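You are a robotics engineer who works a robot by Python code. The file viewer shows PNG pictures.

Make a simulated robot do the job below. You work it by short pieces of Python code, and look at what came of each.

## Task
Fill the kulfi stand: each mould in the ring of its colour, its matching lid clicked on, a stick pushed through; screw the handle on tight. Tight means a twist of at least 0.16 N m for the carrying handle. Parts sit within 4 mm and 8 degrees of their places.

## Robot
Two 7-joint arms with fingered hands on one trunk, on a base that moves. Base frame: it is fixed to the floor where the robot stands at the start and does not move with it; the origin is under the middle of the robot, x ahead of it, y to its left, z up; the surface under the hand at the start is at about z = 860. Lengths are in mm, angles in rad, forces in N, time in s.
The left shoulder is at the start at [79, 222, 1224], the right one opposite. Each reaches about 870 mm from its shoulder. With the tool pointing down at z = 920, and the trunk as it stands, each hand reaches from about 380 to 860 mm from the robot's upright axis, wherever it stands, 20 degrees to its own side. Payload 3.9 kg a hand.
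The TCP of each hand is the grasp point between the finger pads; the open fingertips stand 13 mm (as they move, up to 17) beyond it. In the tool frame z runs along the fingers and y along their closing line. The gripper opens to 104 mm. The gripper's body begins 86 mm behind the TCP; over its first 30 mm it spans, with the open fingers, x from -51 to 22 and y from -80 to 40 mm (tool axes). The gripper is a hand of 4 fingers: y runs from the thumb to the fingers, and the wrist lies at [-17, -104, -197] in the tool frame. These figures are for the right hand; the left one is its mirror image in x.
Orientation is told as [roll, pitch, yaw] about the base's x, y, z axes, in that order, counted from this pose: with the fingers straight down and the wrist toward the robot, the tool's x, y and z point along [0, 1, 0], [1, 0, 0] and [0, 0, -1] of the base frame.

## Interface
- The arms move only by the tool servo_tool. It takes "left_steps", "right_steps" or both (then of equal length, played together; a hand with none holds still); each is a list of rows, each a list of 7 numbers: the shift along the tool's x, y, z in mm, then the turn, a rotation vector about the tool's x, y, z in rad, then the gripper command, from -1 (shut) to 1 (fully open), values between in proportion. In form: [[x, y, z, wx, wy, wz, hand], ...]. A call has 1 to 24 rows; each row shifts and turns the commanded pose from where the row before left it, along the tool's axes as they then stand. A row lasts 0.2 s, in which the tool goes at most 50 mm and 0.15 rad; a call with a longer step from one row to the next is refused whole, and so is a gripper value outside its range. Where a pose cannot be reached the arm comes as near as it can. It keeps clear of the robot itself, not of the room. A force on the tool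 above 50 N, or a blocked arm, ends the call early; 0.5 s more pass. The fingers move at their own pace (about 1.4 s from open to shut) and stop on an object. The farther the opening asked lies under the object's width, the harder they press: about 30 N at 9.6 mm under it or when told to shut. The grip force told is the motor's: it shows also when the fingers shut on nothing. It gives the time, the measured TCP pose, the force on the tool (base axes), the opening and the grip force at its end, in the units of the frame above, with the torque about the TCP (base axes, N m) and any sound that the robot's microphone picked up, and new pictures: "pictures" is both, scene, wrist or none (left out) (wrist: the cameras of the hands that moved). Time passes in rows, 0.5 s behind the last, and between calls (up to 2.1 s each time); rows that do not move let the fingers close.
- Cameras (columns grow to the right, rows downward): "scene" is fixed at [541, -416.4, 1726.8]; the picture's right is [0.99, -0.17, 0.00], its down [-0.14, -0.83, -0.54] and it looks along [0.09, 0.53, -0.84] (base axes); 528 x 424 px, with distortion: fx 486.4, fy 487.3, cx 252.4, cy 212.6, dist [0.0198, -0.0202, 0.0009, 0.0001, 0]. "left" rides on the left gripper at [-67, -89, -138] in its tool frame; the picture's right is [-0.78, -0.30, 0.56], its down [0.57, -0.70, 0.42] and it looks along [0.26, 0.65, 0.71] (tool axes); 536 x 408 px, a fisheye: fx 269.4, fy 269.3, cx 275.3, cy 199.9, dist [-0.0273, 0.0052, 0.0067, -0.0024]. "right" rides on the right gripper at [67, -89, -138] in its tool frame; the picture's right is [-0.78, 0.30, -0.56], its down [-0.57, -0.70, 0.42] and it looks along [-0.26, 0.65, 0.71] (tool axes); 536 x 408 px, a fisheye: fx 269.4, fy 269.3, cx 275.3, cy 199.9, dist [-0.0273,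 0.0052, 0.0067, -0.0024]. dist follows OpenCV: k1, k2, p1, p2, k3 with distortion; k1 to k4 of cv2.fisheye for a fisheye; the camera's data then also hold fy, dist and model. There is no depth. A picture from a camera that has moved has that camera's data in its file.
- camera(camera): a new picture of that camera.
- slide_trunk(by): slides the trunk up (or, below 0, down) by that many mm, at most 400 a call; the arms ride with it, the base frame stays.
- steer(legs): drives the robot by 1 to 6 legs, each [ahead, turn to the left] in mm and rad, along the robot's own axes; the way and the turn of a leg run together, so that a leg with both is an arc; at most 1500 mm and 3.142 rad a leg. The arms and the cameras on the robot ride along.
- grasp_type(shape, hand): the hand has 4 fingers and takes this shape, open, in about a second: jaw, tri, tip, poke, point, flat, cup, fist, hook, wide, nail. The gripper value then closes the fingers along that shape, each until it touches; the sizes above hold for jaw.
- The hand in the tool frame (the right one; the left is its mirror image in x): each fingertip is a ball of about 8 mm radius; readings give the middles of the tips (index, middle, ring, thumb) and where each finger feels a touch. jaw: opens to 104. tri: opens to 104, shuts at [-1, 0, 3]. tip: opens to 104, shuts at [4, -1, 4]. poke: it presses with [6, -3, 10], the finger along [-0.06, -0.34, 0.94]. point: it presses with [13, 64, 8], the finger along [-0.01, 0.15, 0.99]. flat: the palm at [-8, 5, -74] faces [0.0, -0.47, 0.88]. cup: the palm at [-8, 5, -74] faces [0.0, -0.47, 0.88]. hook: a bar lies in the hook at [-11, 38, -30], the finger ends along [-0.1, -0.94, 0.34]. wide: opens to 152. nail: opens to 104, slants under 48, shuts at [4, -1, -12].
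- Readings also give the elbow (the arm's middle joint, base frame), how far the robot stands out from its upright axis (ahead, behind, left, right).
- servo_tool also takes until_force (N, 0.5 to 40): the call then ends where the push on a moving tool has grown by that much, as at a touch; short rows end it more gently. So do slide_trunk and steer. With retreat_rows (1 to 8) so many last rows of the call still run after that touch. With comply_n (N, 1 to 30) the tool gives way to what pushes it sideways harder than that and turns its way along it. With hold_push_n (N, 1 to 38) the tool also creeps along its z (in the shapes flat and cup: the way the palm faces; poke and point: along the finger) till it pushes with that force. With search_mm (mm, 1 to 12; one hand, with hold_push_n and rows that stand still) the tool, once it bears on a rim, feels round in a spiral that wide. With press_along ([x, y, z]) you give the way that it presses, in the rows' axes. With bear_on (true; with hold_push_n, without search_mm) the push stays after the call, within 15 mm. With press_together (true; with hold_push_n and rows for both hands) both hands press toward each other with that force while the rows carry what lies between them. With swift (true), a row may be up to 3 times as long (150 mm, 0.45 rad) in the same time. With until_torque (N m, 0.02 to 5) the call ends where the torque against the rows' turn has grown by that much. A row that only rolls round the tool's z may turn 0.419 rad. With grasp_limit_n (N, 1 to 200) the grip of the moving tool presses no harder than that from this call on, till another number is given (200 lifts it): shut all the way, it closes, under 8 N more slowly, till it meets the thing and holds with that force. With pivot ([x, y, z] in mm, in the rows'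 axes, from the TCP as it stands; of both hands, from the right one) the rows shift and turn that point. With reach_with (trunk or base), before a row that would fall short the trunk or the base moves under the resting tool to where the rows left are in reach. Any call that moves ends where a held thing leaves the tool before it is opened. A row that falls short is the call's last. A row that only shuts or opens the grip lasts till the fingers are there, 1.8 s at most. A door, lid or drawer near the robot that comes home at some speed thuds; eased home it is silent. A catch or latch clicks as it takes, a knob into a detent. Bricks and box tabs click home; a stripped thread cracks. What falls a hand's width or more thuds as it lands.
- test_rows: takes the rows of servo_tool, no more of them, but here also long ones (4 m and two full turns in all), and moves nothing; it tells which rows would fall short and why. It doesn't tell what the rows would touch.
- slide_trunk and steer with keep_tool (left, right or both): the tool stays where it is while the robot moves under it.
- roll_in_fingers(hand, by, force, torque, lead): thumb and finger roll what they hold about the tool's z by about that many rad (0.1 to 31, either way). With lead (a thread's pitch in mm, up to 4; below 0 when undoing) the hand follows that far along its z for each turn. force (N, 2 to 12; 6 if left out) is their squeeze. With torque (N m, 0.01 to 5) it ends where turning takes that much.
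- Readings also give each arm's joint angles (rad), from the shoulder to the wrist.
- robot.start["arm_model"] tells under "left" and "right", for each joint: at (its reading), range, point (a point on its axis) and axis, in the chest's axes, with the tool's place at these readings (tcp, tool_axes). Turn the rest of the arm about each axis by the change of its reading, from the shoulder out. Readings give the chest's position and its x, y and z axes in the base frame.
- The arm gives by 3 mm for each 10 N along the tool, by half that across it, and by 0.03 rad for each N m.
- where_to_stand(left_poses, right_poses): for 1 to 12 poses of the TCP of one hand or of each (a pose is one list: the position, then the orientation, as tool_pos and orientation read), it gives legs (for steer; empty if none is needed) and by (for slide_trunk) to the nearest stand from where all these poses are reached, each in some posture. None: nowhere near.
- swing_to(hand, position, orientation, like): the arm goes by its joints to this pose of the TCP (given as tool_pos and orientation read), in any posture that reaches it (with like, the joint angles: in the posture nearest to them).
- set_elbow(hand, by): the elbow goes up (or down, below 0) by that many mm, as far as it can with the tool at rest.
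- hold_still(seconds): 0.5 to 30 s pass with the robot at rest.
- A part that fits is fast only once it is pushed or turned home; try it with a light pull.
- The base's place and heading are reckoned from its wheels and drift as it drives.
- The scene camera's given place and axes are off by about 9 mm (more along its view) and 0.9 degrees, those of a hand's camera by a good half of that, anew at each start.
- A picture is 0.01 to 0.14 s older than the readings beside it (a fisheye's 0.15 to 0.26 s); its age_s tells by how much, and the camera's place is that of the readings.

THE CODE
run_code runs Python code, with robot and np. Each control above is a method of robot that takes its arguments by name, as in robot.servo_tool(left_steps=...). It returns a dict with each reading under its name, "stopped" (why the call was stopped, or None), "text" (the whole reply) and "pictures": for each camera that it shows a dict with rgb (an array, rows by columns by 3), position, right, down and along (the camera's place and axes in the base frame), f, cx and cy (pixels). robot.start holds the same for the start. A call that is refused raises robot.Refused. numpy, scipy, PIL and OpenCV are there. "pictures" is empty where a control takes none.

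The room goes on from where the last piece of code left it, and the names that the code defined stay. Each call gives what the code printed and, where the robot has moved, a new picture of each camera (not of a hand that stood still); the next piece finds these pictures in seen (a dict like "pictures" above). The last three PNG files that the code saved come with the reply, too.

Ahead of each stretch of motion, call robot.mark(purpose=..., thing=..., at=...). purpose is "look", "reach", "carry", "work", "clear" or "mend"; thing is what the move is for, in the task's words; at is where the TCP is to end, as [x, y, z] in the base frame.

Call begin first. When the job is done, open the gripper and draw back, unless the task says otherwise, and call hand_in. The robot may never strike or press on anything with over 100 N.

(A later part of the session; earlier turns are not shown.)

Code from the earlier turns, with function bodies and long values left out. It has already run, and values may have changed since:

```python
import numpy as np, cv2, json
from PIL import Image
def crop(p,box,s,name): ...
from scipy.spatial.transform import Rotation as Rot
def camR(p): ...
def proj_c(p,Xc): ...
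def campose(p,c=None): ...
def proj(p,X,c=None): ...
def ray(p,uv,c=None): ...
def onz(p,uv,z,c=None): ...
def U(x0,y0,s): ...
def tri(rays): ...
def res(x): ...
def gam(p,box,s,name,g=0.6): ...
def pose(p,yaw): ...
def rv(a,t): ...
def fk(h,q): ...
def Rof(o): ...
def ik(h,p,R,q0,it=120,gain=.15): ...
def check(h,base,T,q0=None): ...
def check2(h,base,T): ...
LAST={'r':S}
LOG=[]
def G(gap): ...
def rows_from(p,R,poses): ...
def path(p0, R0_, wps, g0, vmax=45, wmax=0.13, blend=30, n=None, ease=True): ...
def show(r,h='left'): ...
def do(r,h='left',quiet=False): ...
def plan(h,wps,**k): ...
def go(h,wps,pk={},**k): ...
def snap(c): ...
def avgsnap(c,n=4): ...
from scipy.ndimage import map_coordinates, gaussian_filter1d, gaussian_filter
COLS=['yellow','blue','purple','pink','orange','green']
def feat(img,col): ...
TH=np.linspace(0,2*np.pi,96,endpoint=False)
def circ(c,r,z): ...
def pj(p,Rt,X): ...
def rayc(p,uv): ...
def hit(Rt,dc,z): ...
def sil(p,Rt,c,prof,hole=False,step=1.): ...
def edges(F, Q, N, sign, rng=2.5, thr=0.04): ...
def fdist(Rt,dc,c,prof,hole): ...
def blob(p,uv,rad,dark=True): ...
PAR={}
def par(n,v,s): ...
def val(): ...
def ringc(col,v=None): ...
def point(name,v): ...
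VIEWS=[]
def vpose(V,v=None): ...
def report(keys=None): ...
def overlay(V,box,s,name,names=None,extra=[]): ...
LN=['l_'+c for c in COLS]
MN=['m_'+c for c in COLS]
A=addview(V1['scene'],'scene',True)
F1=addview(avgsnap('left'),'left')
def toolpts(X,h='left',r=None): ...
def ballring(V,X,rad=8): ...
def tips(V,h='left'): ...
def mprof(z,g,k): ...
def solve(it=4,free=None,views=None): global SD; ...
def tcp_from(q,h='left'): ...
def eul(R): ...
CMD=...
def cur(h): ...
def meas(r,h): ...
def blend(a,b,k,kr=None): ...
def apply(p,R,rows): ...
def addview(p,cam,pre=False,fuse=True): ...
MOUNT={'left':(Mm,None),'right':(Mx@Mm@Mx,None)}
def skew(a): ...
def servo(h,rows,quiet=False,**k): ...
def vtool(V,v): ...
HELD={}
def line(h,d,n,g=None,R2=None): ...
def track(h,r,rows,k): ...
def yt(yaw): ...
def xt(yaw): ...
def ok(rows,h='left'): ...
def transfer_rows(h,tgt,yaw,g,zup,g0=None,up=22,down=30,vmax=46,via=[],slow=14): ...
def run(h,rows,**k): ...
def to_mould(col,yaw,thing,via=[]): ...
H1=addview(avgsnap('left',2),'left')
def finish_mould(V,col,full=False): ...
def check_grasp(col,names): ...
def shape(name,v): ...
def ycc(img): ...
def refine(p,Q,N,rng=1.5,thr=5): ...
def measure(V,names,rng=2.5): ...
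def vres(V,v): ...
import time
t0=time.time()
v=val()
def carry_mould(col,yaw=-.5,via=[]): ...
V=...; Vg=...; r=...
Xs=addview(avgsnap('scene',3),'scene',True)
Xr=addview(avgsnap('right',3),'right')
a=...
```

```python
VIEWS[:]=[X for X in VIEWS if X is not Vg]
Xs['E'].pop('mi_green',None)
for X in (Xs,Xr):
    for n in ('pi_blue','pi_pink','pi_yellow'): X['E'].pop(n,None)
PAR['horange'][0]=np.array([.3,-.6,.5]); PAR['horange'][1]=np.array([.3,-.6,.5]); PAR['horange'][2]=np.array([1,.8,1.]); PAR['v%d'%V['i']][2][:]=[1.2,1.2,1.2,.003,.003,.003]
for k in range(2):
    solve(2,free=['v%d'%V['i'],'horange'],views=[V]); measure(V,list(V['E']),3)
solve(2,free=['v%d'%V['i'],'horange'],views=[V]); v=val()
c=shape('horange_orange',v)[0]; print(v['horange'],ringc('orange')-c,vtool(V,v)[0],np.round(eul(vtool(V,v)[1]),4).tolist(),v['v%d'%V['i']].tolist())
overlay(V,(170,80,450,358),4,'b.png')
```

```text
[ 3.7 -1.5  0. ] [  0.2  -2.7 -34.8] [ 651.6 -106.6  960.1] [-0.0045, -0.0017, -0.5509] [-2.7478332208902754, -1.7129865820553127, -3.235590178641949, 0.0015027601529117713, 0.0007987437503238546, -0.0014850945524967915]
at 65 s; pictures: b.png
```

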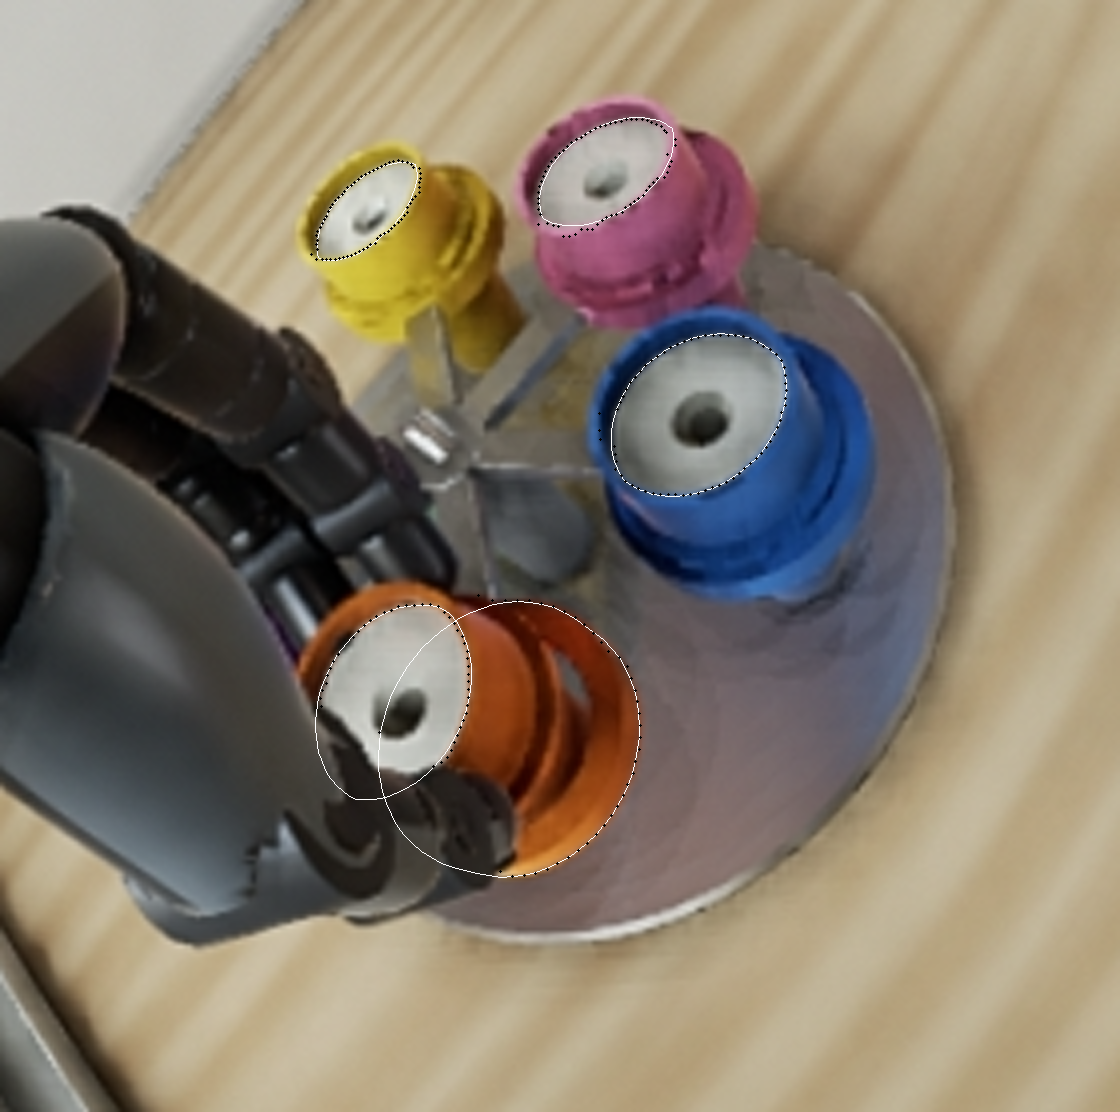

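```python
q=avgsnap('left',2)
print(q['age_s'],V['p']['age_s'],q['position'],V['p']['position'],np.abs(q['rgb']-V['p']['rgb']).mean(),np.abs(seen['left']['rgb']-V['p']['rgb']).mean())
a=q['rgb'].mean(-1).astype(np.float32)[90:230,300:400]; b=V['p']['rgb'].mean(-1).astype(np.float32)[90:230,300:400]; print(cv2.phaseCorrelate(a,b))
for r in LOG[-6:]: print(r['t'],r['left_tool_pos'],r['chest position'],r['trunk travel left (down, up)'],r['left_joint angles'], np.array(r['chest axes']).T@fk('left',r['left_joint angles'])[0]+r['chest position']-r['left_tool_pos'])
print(tcp_from(q)[0])
```

```text
0.245 0.245 [ 540.6 -117.7 1093.6] [ 540.6 -117.7 1093.6] 2.1027689371768608 7.99068612208565
((-0.0008154362293026907, -0.009825152975622586), 1.0001443408595192)
51.6 [688.0, -220.1, 956.9] [69.0, -5.1, 1222.0] [-675.0, 265.0] [1.145, 0.3, -1.108, 1.372, 0.681, -1.15, 0.834] [ 0.   0.7 -0. ]
53.5 [691.3, -221.8, 941.5] [68.5, -5.2, 1221.9] [-675.0, 265.0] [1.131, 0.279, -1.122, 1.332, 0.665, -1.115, 0.831] [-1.5 -0.7 -0.3]
55.4 [691.0, -220.0, 940.2] [68.9, -4.9, 1222.0] [-675.0, 265.0] [1.131, 0.279, -1.122, 1.332, 0.665, -1.117, 0.831] [-0.9 -1.7  0.8]
59.6 [828.9, 220.3, 933.6] [67.3, -4.0, 1220.2] [-675.0, 265.0] [0.81, 0.979, -0.756, 1.34, 1.084, -0.916, 0.243] [0.7 2.6 0.2]
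60.9 [829.5, 221.1, 932.3] [69.1, -5.2, 1220.0] [-675.0, 265.0] [0.808, 0.977, -0.756, 1.34, 1.086, -0.916, 0.243] [ 0.7 -0.6 -1.2]
64.9 [651.1, -106.0, 955.5] [68.9, -5.4, 1220.3] [-675.0, 265.0] [0.942, 0.654, -1.058, 1.85, 0.639, -1.237, 0.922] [ 0.2 -1.2 -1. ]
[ 651.3 -107.6  955.4]
at 65 s; pictures: none, as the robot has not moved
```

```python
r=do(robot.hold_still(seconds=.5))
q=avgsnap('left',2)
a=q['rgb'].mean(-1).astype(np.float32)[90:230,300:400]; print(cv2.phaseCorrelate(a,b),q['age_s'],tcp_from(q)[0])
```

```text
{'t': 65.4, 'stopped': None, 'tool_pos': [651.1, -105.9, 955.8], 'orientation': [-0.004, -0.002, -0.55], 'ft_force': [0.6, -1.0, -1.3], 'ft_torque': [-0.02, 0.01, 0.0], 'finger_gap': 31.2, 'grasp_force': 9.3, 'fingertips': [[-9.4, 20.7, 3.7], [10.7, 22.8, 4.2], [29.5, -6.1, -64.4], [-0.1, -26.5, 2.9]], 'joint angles': [0.942, 0.654, -1.058, 1.85, 0.639, -1.237, 0.922]}
   > left_mean force: [0.1, -0.04, -0.57]
   > left_touch: [[-7.1, 15.0, 4.1], [10.1, 17.2, 4.0], -, [1.3, -20.8, 3.2]]
   > right_mean force: [0.26, -0.07, -0.28]
((1.7104663001540032, 2.8407778765283496), 0.7576025512483385) 0.223 [ 651.3 -107.4  955.6]
at 65 s; pictures: scene
```

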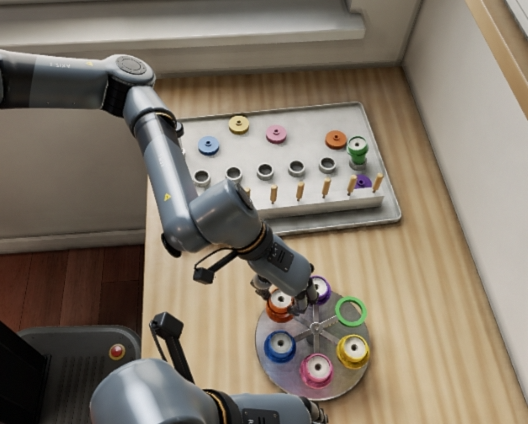

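```python
_vpose=vpose
def vpose(V,v=None):
    v=v or val(); R,t=_vpose(V,v)
    if 'lag' in V: t=t+[0,0,v[V['lag']][0]]
    return R,t
_vtool=vtool
def vtool(V,v):
    p,R=_vtool(V,v)
    return (p+[0,0,v[V['lag']][0]] if 'lag' in V else p),R
for X in VIEWS:
    if X['cam']=='left' and X['i']>=5: X['lag']='lag%d'%X['i']; par(X['lag'],[.8],1.5)
NV=[max(X['i'] for X in VIEWS)+1]
def addview(p,cam,pre=None,fuse=True):
    i=NV[0]; NV[0]+=1; R=camR(p); t=np.array(p['position'],float); s=[1,1,1,.002,.002,.002]; m=None
    if cam!='scene' and fuse:
        m=blend(tcp_from(p,cam),meas(LAST['r'],cam),.5)
        if np.linalg.norm(LAST['r'][cam+'_ft_force'])<2.5: m=blend(m,CMD[cam],.3)
        R=m[1]@MOUNT[cam][0]; t=m[0]+m[1]@np.array([-67 if cam=='left' else 67,-89,-138.]); s=[.7,.7,.7,.0017,.0017,.0017]
    VIEWS.append(dict(p=p,cam=cam,pre=cam=='scene',R=R,t=t,E={},Pt={},i=i,tcp=m))
    if cam!='scene': par('v%d'%i,np.zeros(6),s)
    return VIEWS[-1]
print([(X['i'],X['cam']) for X in VIEWS])
VIEWS[:]=[X for X in VIEWS if X is not V and X is not Xs and X is not Xr and (X['E'] or X['Pt'])]
V=addview(q,'left'); HELD['horange']=('mi',V,'horange')
measure(V,['horange_orange','ro_orange','pi_blue','pi_pink','pi_yellow'],3)
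print(solve(2)); measure(V,list(V['E']),2); print(solve(1))
report(['cal_left','stand','pz','p_blue','p_yellow','p_purple','p_pink','hb','hyellow','hpurple','hpink','horange','lidshape']+[X['lag'] for X in VIEWS if 'lag' in X])
v=val(); c=shape('horange_orange',v)[0]; print(ringc('orange')-c,vtool(V,v)[0])
overlay(V,(170,80,450,358),4,'b.png')
```

```text
[(0, 'scene'), (1, 'left'), (2, 'right'), (3, 'left'), (4, 'right'), (5, 'left'), (6, 'left'), (7, 'left'), (8, 'left'), (9, 'right'), (10, 'scene'), (11, 'left'), (12, 'left'), (13, 'left'), (14, 'left'), (15, 'left'), (16, 'left'), (18, 'left'), (19, 'scene'), (20, 'right')]
0.2370569285786087
0.235873225317292
cal_left [3.55, 2.49, -2.79, 0.0071, -0.002, 0.0016] +- [0.38, 0.41, 0.58, 0.001, 0.0009, 0.001]
stand [703.36, -154.06, 927.12, 1.34, 70.03] +- [0.53, 0.49, 0.43, 0.0011, 0.09]
pz [19.61] +- [0.21]
p_blue [0.7, 0.6] +- [0.1, 0.1]
p_yellow [-0.53, 1.12] +- [0.23, 0.18]
p_purple [-0.58, -0.68] +- [0.25, 0.26]
p_pink [0.62, 0.86] +- [0.24, 0.23]
hb [-1.85, -0.49, -4.9] +- [0.45, 0.42, 0.47]
hyellow [0.31, 0.47, -3.53] +- [0.47, 0.46, 0.5]
hpurple [0.55, -0.51, -3.35] +- [0.47, 0.46, 0.5]
hpink [0.27, -0.82, -3.41] +- [0.47, 0.46, 0.5]
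horange [3.33, -0.82, -0.69] +- [0.49, 0.52, 0.68]
lidshape [23.87, 878.2, 13.1] +- [0.06, 0.57, 0.2]
lag5 [0.73] +- [0.88]
lag6 [1.01] +- [0.88]
lag8 [1.03] +- [0.7]
lag11 [0.15] +- [0.68]
lag12 [1.55] +- [0.68]
lag13 [0.99] +- [0.67]
lag14 [0.0015] +- [0.67]
lag15 [1.74] +- [0.74]
lag16 [-0.26] +- [0.7]
[ -0.7  -2.8 -29.9] [ 652.  -106.5  956.3]
at 65 s; pictures: b.png
```

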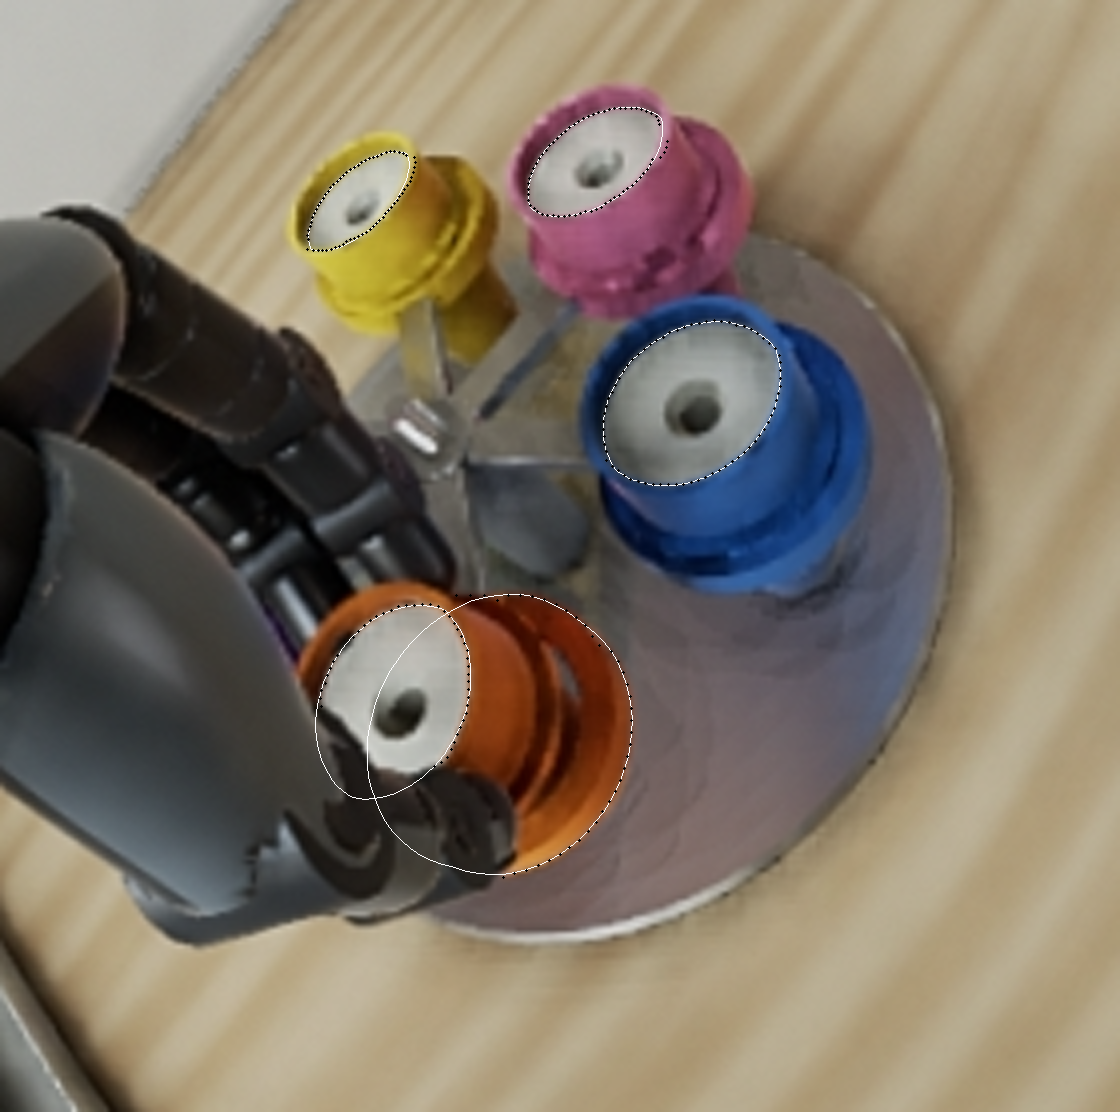

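```python
p,R=cur('left'); d=np.array([-.5,-2.,0]); ps=[(p+d*min(1,(i+1)/2)+[0,0,-3.*(i+1)],R,-1) for i in range(6)]
robot.mark(purpose='carry',thing='orange mould',at=[651.5,-108,944])
r=servo('left',rows_from(p,R,ps),until_force=3)
Sg=avgsnap('scene',4)
Rt=vpose(A); v=val()
for p_ in (A['p'],Sg):
    uv=blob(p_,(362,145) if p_ is A['p'] else (356.5,144.2),2.6); print(uv,hit(Rt,rayc(p_,uv),v['ice'][0]-2),hit(Rt,rayc(p_,uv),v['ice'][0]-1))
print(v['m_green'],v['ice'],v['mould'])
```

```text
{'t': 67.3, 'stopped': "stopped in row 6 (left hand): the force on the tool changed by as much as was asked; the commanded pose now lies on the row's line, as far along as the tool got", 'tool_pos': [651.7, -109.0, 944.1], 'orientation': [-0.004, 0.0, -0.55], 'ft_force': [0.3, -0.3, 0.5], 'ft_torque': [-0.02, 0.01, 0.02], 'finger_gap': 30.2, 'grasp_force': 11.9, 'fingertips': [[-9.0, 20.7, 4.1], [10.7, 22.8, 4.2], [29.5, -6.1, -64.4], [-0.1, -26.5, 2.9]], 'joint angles': [0.93, 0.639, -1.072, 1.827, 0.618, -1.218, 0.922]}
   > left_touch: [[-6.0, 15.7, 4.1], [10.2, 16.7, 3.8], -, [1.0, -21.1, 3.3]]
   > left joints allow a turn about the tool's z of: [2.269, -2.443]
   > stopped in row 6 (left hand): the force on the tool changed by as much as was asked; the commanded pose now lies on the row's line, as far along as the tool got
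   meas-pred [-0.1 -1.6  6.4] [-0.0029, 0.0007, -0.0006] cmd [ 651.9 -108.7  944.2] [-0.0007, -0.0003, -0.5502]
[361.9 145.1] [[899.3 221.5 926.7]] [[898.9 220.7 927.7]]
[356.5 144.1] [[888.7 226.1 926.7]] [[888.3 225.4 927.7]]
[899.2 219.4] [928.7] [20.1 17.9  5.5 23.4 18.2]
at 67 s; pictures: scene, left
```

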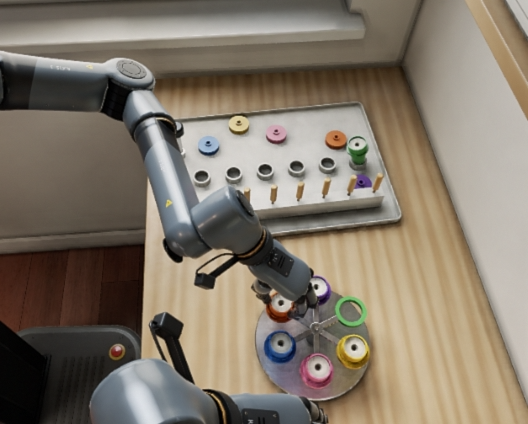

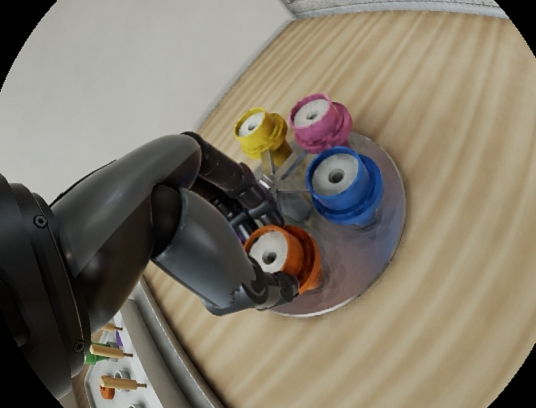

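```python
def settle(): return do(robot.hold_still(seconds=.5),quiet=True)
def tiltR(a,yaw):
    a=np.array(a,float); a/=np.linalg.norm(a); w=np.cross([0,0,1],a); n=np.linalg.norm(w)
    return Rot.from_rotvec(w/max(n,1e-9)*np.arcsin(n)).as_matrix()@Rof([0,0,yaw])
ag=np.array([-.183,.065,.981]); cg=np.array([888.6,223.6,929.])
p,R=cur('left'); robot.mark(purpose='clear',thing='orange mould',at=list(p))
servo('left',[[0,0,0,0,0,0,G(50)]],quiet=True)
Rg=tiltR(ag,-.25); tgt=cg+ag*32
rows=transfer_rows('left',tgt,Rg,G(62),1000,down=12,slow=8)+[[0,0,0,0,0,0,G(62)]]*2
print(len(rows),ok(rows))
robot.mark(purpose='reach',thing='green mould',at=list(cg))
r=run('left',rows)
Vg=addview(avgsnap('left',2),'left'); measure(Vg,['l_purple','l_orange','l_pink'],3); solve(2,free=['v%d'%Vg['i']],views=[Vg])
def tcirc(c,a,r):
    a=np.array(a,float)/np.linalg.norm(a); u=np.cross(a,[0,1,0]); u/=np.linalg.norm(u); w=np.cross(a,u); return c+r*(np.outer(np.cos(TH),u)+np.outer(np.sin(TH),w))
overlay(Vg,(220,170,400,350),7,'a.png',extra=[tcirc(cg+5.5*ag,ag,20),tcirc(cg-12.7*ag,ag,23.4),tcirc(cg,ag,4.7),circ(v['m_green'],18.5,880)])
```

```text
18 True
{'t': 72.6, 'stopped': None, 'tool_pos': [882.8, 227.4, 958.1], 'orientation': [-0.02, -0.191, -0.245], 'ft_force': [0.0, -1.3, 0.3], 'ft_torque': [-0.02, 0.02, 0.0], 'finger_gap': 61.2, 'grasp_force': 0.1, 'fingertips': [[-10.2, 38.1, 3.9], [11.0, 37.4, 4.1], [29.9, -6.5, -53.7], [0.2, -39.3, 3.0]], 'joint angles': [0.859, 0.941, -0.782, 1.225, 0.988, -0.73, 0.358]}
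   > left_mean force: [-0.03, -0.04, 0.27]
   > right_mean force: [0.24, -0.07, -0.07]
   > left joints allow a turn about the tool's z of: [0.698, -1.745]
   meas-pred [ 0.1  0.5 -2.5] [-0.0013, 0.0053, 0.0019] cmd [882.7 225.9 959.2] [-0.0191, -0.1936, -0.2477]
at 73 s; pictures: scene, left, a.png
```

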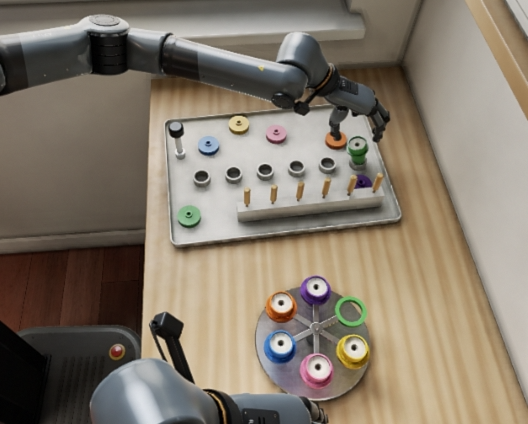

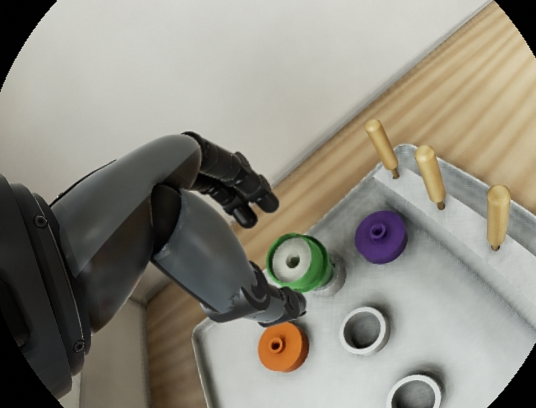

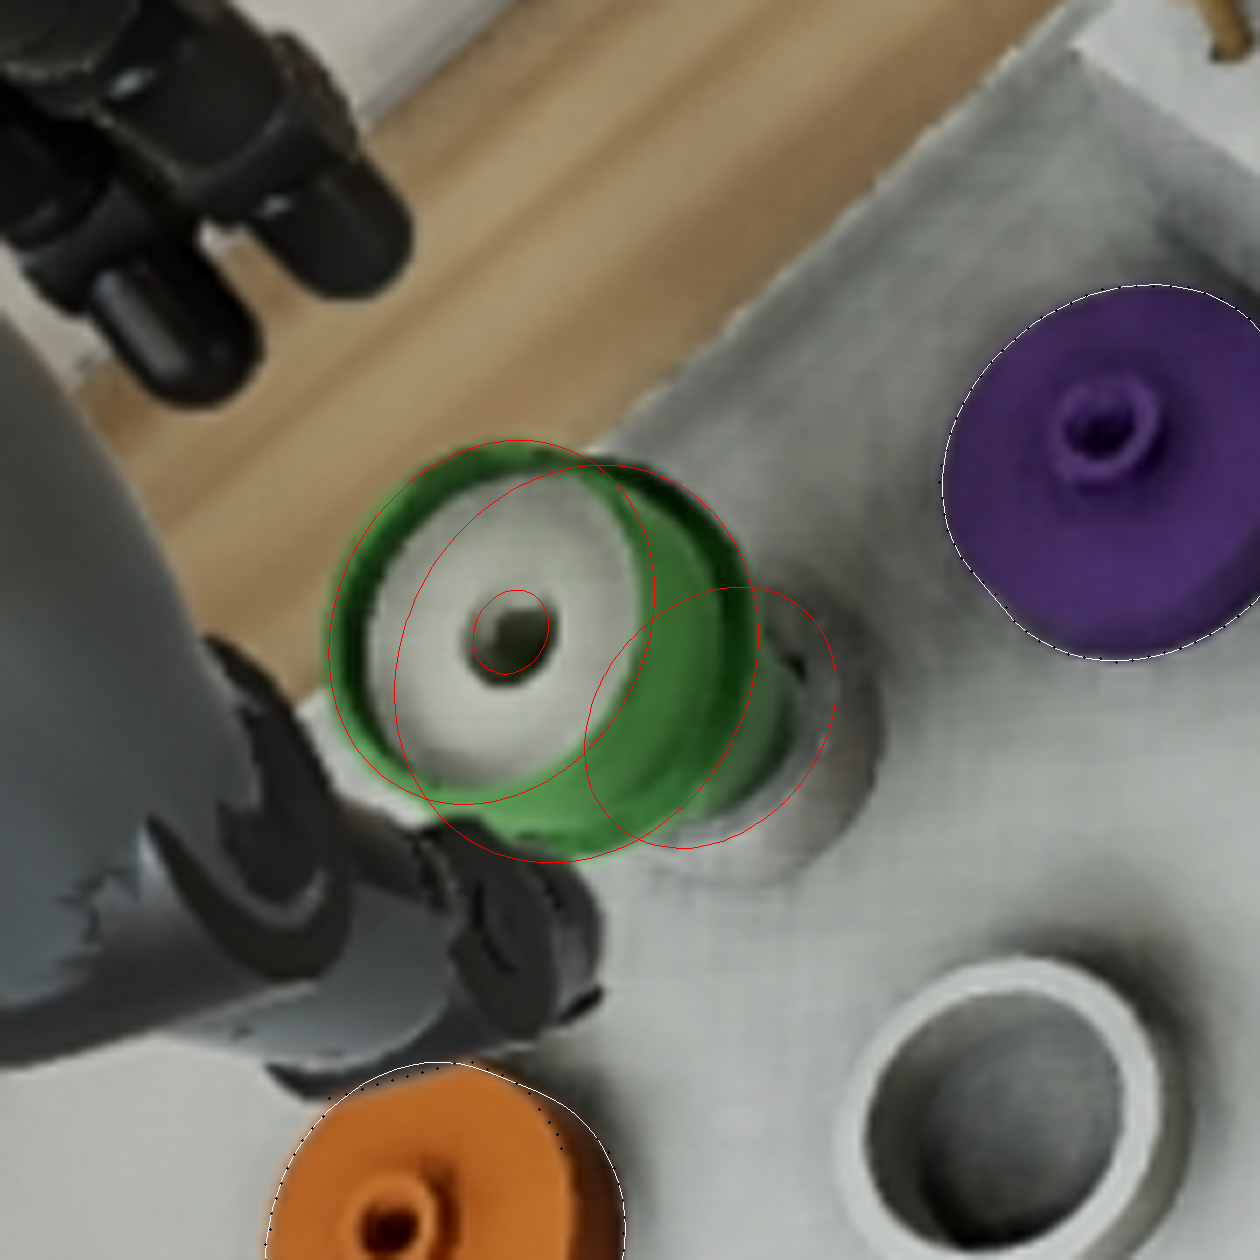

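```python
p,R=cur('left'); v=val(); pt,_=vtool(Vg,v); print(pt,p)
tgt=cg+[.3,0,0]+(p-pt)*.6
r=run('left',plan('left',[(tgt,Rg,G(56))],vmax=14))
if np.linalg.norm(r['left_ft_force'])<2.5:
    r=servo('left',[[0,0,0,0,0,0,-1]],grasp_limit_n=14,quiet=True); print(r['left_finger_gap'],r.get('left_touch'),r['left_ft_force'])
    p,R=cur('left'); c=ringc('green'); yaw=-.1; tgt=np.r_[c[:2],956]+.6*yt(yaw); R2=Rof([0,0,yaw])
    ps=[(p+ag*9,R,-1),(p+ag*26,R,-1)]+path(p+ag*26,R,[([p[0]-35,p[1]-5,1052],R,-1),(np.r_[tgt[:2],1052]+[0,8,0],R2,-1),(tgt+[0,0,48],R2,-1)],-1,vmax=46,blend=28)+[(tgt+[0,0,z],R2,-1) for z in (27,11,0,0,0)]
    rows=rows_from(p,R,ps); print(len(rows))
    if 25<r['left_finger_gap']<40 and ok(rows):
        robot.mark(purpose='carry',thing='green mould',at=[tgt[0],tgt[1],941])
        r=run('left',rows)
        V=addview(avgsnap('left',2),'left'); par('hgreen',[.3,-.6,-4.5],[1,.8,1]); HELD['hgreen']=('mi',V,'hgreen')
        measure(V,['hgreen_green','ro_green','pi_blue','pi_pink','pi_yellow','pi_purple','pi_orange'],3)
        solve(3,free=['v%d'%V['i'],'hgreen'],views=[V]); v=val(); print(v['hgreen'],ringc('green')-shape('hgreen_green',v)[0],vtool(V,v)[0])
        overlay(V,(220,130,520,408),4,'b.png')
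```

```text
[882.7 226.8 958.5] [882.7 225.9 959.2]
{'t': 73.9, 'stopped': None, 'tool_pos': [889.2, 224.0, 928.7], 'orientation': [-0.02, -0.191, -0.246], 'ft_force': [-0.3, -0.2, 0.7], 'ft_torque': [0.0, 0.0, -0.03], 'finger_gap': 55.1, 'grasp_force': 0.1, 'fingertips': [[-9.9, 35.4, 4.2], [10.5, 35.2, 4.0], [29.9, -6.5, -53.7], [-0.3, -35.6, 2.7]], 'joint angles': [0.857, 0.878, -0.801, 1.134, 0.976, -0.675, 0.33]}
   > left joints allow a turn about the tool's z of: [0.524, -1.571]
   meas-pred [ 0.5  0.9 -0.6] [-0.0002, 0.0035, 0.0019] cmd [889.  223.2 929.2] [-0.0183, -0.1941, -0.248]
32.5 [[-7.3, 17.6, 5.4], [7.9, 21.1, 10.9], None, [1.1, -18.8, 3.8]] [1.8, -0.2, 1.1]
20
{'t': 79.3, 'stopped': None, 'tool_pos': [771.6, -133.7, 955.2], 'orientation': [0.002, -0.002, -0.103], 'ft_force': [0.8, -0.7, -0.9], 'ft_torque': [0.0, -0.02, 0.01], 'finger_gap': 29.9, 'grasp_force': 14.4, 'fingertips': [[-9.0, 21.5, 4.1], [11.0, 22.7, 3.9], [29.8, -5.3, -63.9], [-0.2, -24.9, 2.8]], 'joint angles': [1.176, 0.344, -1.108, 1.206, 0.6, -1.257, 1.162]}
   > left_mean force: [-0.19, 0.0, -0.73]
   > left_touch: [[-7.0, 17.4, 4.7], [8.9, 19.3, 6.4], -, [0.8, -19.7, 2.7]]
   > right_mean force: [-0.21, -0.06, 0.03]
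   > left joints allow a turn about the tool's z of: [1.396, -0.873]
   meas-pred [ 0.1  0.2 -0.6] [0.0017, -0.0027, -0.0041] cmd [ 771.  -133.9  955.8] [0.0004, -0.0003, -0.1004]
[ 0.9 -0.7 -5.2] [  0.3  -2.3 -33. ] [ 770.7 -132.5  955. ]
at 79 s; pictures: scene, left, b.png
```

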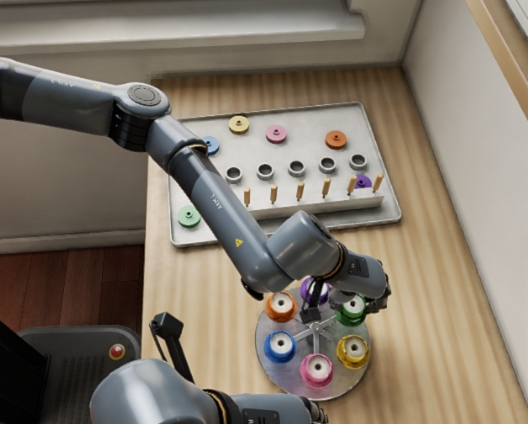

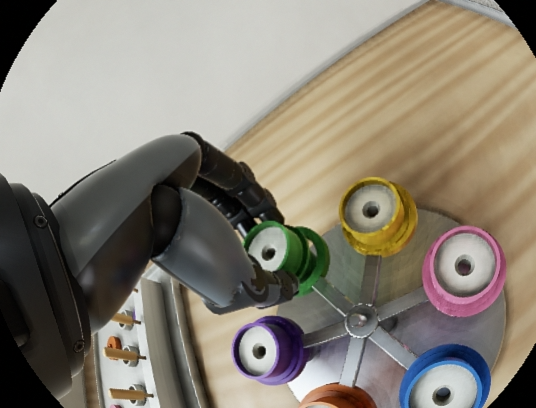

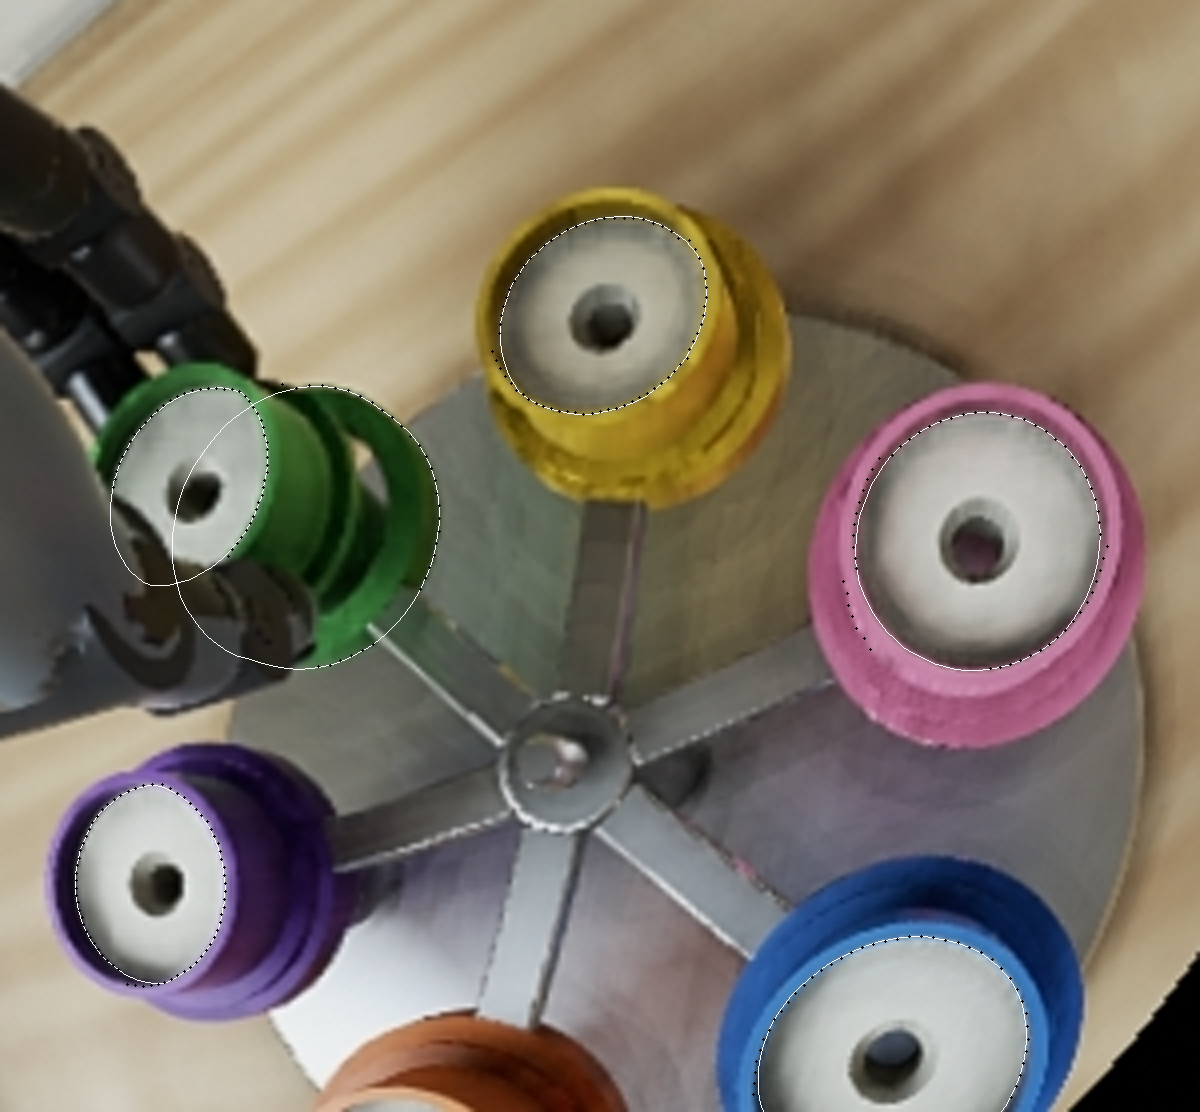

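```python
p,R=cur('left'); d=np.array([.3,-1.8,0]); ps=[(p+d*min(1,(i+1)/2)+[0,0,-3.4*(i+1)],R,-1) for i in range(6)]
robot.mark(purpose='carry',thing='green mould',at=[771,-135.5,941])
r=servo('left',rows_from(p,R,ps),until_force=3)
print(solve(2)); report(['cal_left','stand','pz','lidshape']+['p_'+c for c in COLS]+LN)
v=val()
def tray(z,x0,x1,y0,y1,a=-.033):
    c=np.array([700,230]); Rz=Rot.from_euler('z',a).as_matrix()[:2,:2]; cs=np.array([[x0,y0],[x1,y0],[x1,y1],[x0,y1],[x0,y0]],float)
    P=np.vstack([np.linspace(cs[i],cs[i+1],30) for i in range(4)]); return np.c_[(P-c)@Rz.T+c,np.full(len(P),z)]
for X,uvs in ((A,[(361,102),(380,160),(400,215),(166,130),(171,235),(200,116),(300,107)]),(Vg,[(196,333),(392,146),(350,190),(420,150)]),(H1,[(415,115),(418,180),(390,330)])):
    for z in (872,877): print(X['i'],z,hit(vpose(X),rayc(X['p'],uvs),z)[:,:2].ravel())
ex=[tray(875,474,936,63,400),tray(865,474,936,63,400)]
overlay(Vg,(180,110,536,408),4,'a.png',extra=ex); overlay(F1,(150,90,536,408),3,'b.png',extra=ex); overlay(A,(150,90,420,260),5,'c.png',extra=ex)
```

```text
{'t': 81.0, 'stopped': "stopped in row 6 (left hand): the force on the tool changed by as much as was asked; the commanded pose now lies on the row's line, as far along as the tool got", 'tool_pos': [771.4, -134.6, 939.6], 'orientation': [0.002, -0.002, -0.105], 'ft_force': [-0.5, -0.8, 1.3], 'ft_torque': [-0.01, 0.02, -0.02], 'finger_gap': 30.4, 'grasp_force': 14.3, 'fingertips': [[-9.0, 21.5, 4.1], [11.0, 22.7, 3.9], [29.6, -3.9, -64.3], [-0.2, -24.9, 2.8]], 'joint angles': [1.161, 0.328, -1.119, 1.18, 0.586, -1.232, 1.168]}
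   > left_touch: [[-7.2, 16.9, 5.0], [8.5, 20.3, 6.7], -, [1.5, -20.6, 3.2]]
   > left joints allow a turn about the tool's z of: [1.396, -0.873]
   > stopped in row 6 (left hand): the force on the tool changed by as much as was asked; the commanded pose now lies on the row's line, as far along as the tool got
   meas-pred [0.3 0.3 5. ] [0.002, -0.0024, -0.0047] cmd [ 771.3 -135.6  940.3] [0.0006, -0.0006, -0.1009]
0.2354126664079931
cal_left [3.65, 2.6, -2.14, 0.0073, -0.0021, 0.0019] +- [0.37, 0.39, 0.61, 0.001, 0.0008, 0.0009]
stand [703.79, -154.29, 926.61, 1.34, 70.06] +- [0.51, 0.45, 0.6, 0.0011, 0.08]
pz [19.76] +- [0.17]
lidshape [23.87, 877.64, 13.14] +- [0.06, 0.68, 0.19]
p_yellow [-0.47, 1.27] +- [0.17, 0.11]
p_blue [0.65, 0.62] +- [0.09, 0.09]
p_purple [-0.63, -0.92] +- [0.15, 0.17]
p_pink [0.66, 1.02] +- [0.15, 0.13]
p_orange [0.0, 0.0] +- [0.8, 0.8]
p_green [0.0, 0.0] +- [0.8, 0.8]
l_yellow [654.38, 372.22] +- [0.57, 0.55]
l_blue [575.76, 321.23] +- [0.54, 0.51]
l_purple [886.86, 158.04] +- [0.64, 0.49]
l_pink [735.46, 329.93] +- [0.57, 0.52]
l_orange [868.06, 290.68] +- [0.65, 0.54]
l_green [512.38, 139.04] +- [0.51, 0.48]
0 872 [962.  395.9 951.7 215.2 947.3  68.1 485.1 383.5 472.2 100.2 568.4 414.5 810.8 404.2]
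0 877 [959.5 391.2 949.3 211.5 944.9  65.3 485.4 378.9 472.6  97.3 568.3 409.7 809.3 399.4]
22 872 [954.1 391.  956.9  69.1 956.4 140.7 921.9  58.8]
22 877 [949.2 386.1 951.8  72.1 951.4 142.  917.8  62. ]
11 872 [475.1  76.8 470.2 147.2 471.5 264. ]
11 877 [474.1  81.4 469.3 150.1 470.5 263.8]
at 81 s; pictures: scene, left, a.png, b.png, c.png
```

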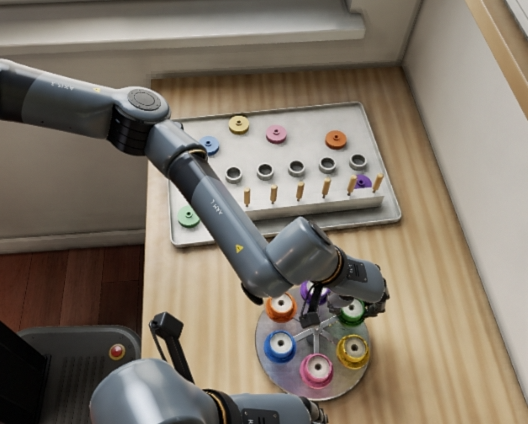

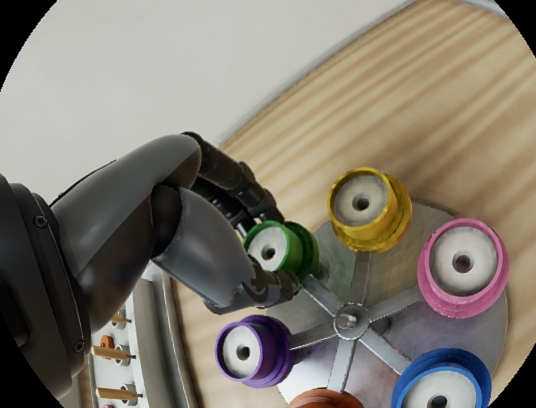

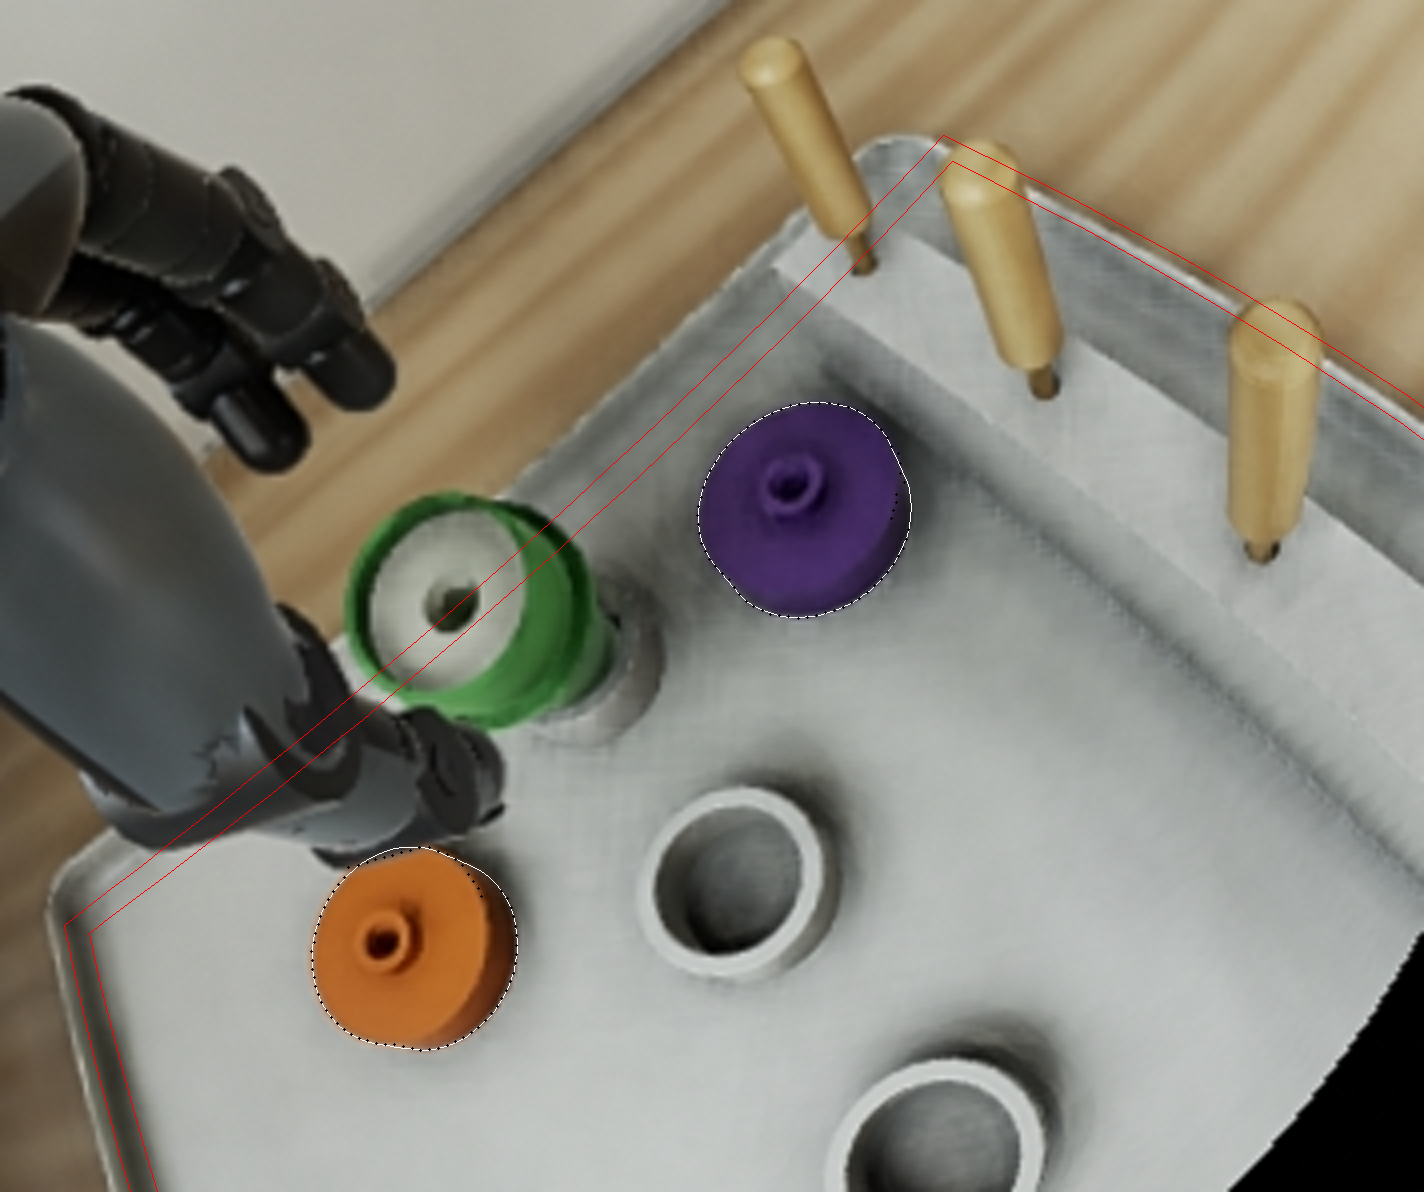

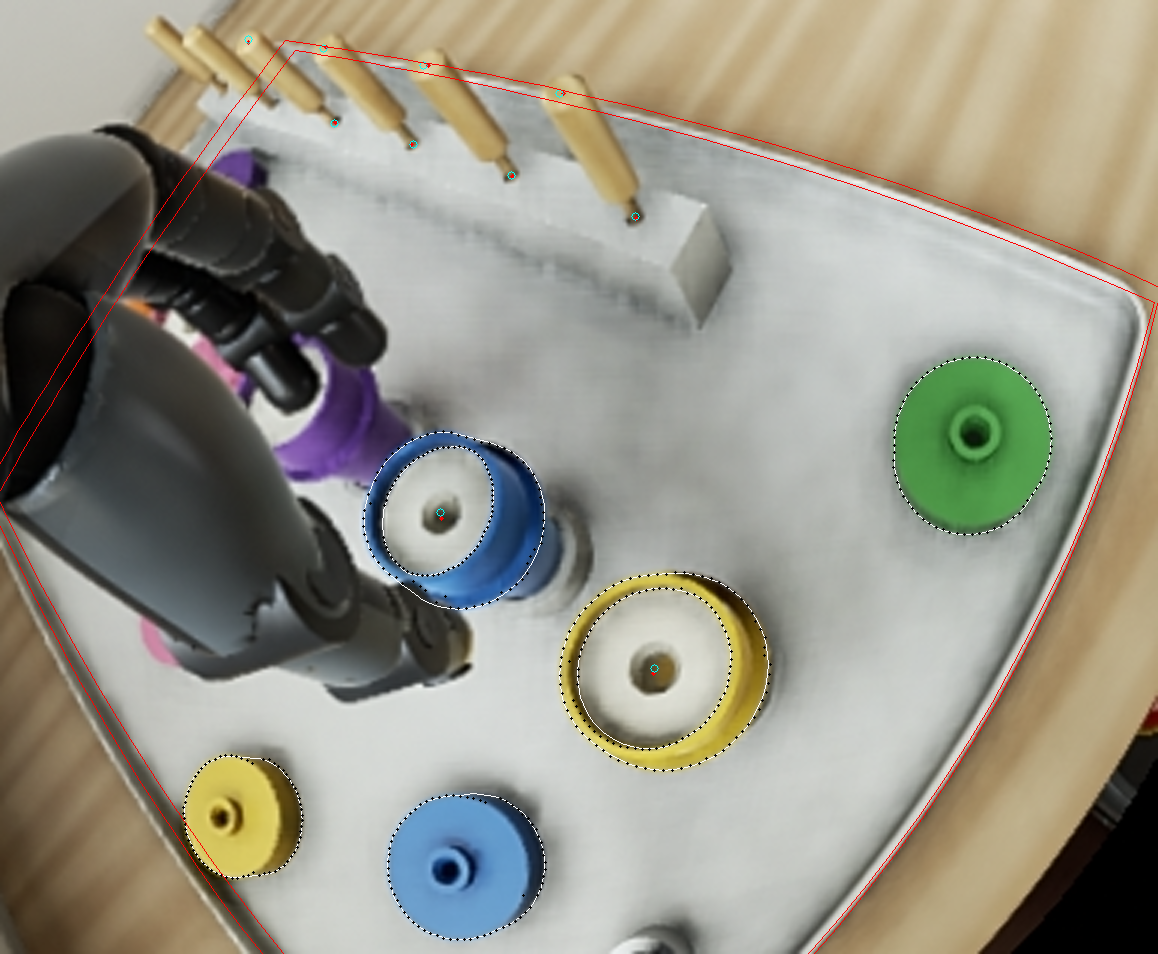

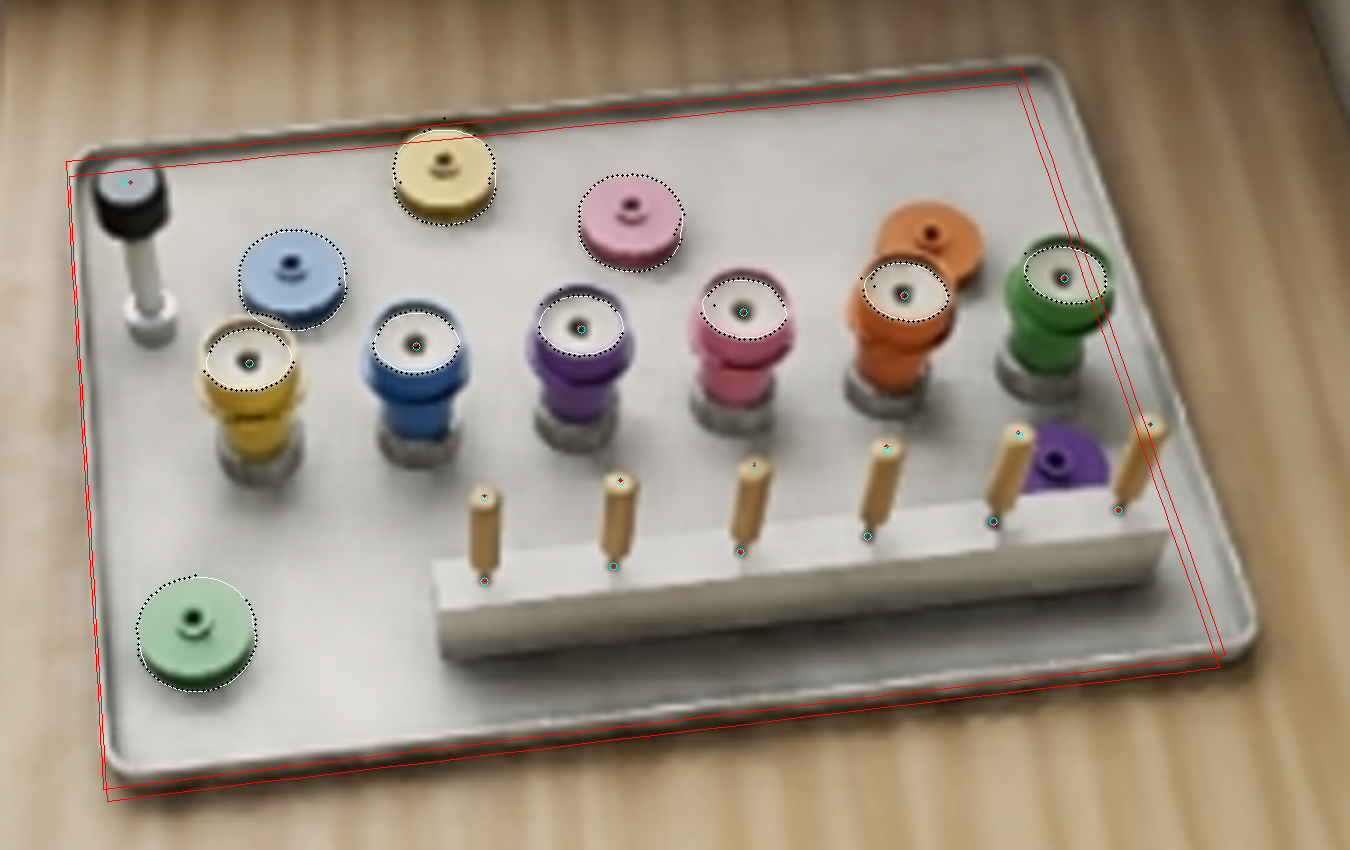

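```python
def Z(g,n=2): return [[0,0,0,0,0,0,g]]*n
def to_lid(col,yaw,thing,open_gap=52,z=893,via=[],zup=1002):
    m=val()['l_'+col]; tgt=np.r_[m,z]+.6*yt(yaw)
    p,R=cur('left')
    if open_gap:
        robot.mark(purpose='clear',thing=thing,at=list(p)); servo('left',[[0,0,0,0,0,0,G(open_gap)]],quiet=True)
    rows=transfer_rows('left',tgt,yaw,G(60),zup,via=via,down=36,slow=15)+Z(G(60)); print(len(rows))
    if not ok(rows[:24]): return
    robot.mark(purpose='reach',thing=col+' lid',at=[tgt[0],tgt[1],879])
    r=run('left',rows)
    V=addview(avgsnap('left',2),'left'); measure(V,['l_'+col],3); solve(3,free=['v%d'%V['i']],views=[V]); measure(V,['l_'+col],2); solve(2,free=['v%d'%V['i']],views=[V])
    v=val(); p,R=vtool(V,v); d=R.T@(np.r_[v['l_'+col],v['lidshape'][1]]-p); print('lid in tool',d,'tcp',p,cur('left')[0]); return V,d
Vl,d=to_lid('purple',-.04,'green mould')
overlay(Vl,(180,130,420,370),5,'a.png',extra=tips(Vl))
```

```text
18
{'t': 86.1, 'stopped': None, 'tool_pos': [886.2, 160.1, 891.8], 'orientation': [0.001, 0.003, -0.039], 'ft_force': [-1.0, 0.1, -0.4], 'ft_torque': [-0.03, -0.01, 0.0], 'finger_gap': 59.6, 'grasp_force': 0.1, 'fingertips': [[-10.3, 37.0, 5.8], [11.0, 36.7, 3.9], [29.8, -6.6, -53.9], [0.0, -37.9, 3.1]], 'joint angles': [1.009, 0.651, -0.932, 0.92, 0.817, -0.888, 0.639]}
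   > left_mean force: [0.19, 0.24, 0.1]
   > right_mean force: [0.51, 0.25, -0.36]
   > left joints allow a turn about the tool's z of: [0.524, -0.873]
   meas-pred [-1.3  1.5 -0.4] [0.0016, 0.0032, 0.0001] cmd [887.  158.4 892.8] [0.0001, 0.0005, -0.0396]
lid in tool [-3.2  0.5 16.2] tcp [886.5 161.2 893.8] [887.  158.4 892.8]
at 86 s; pictures: scene, left, a.png
```

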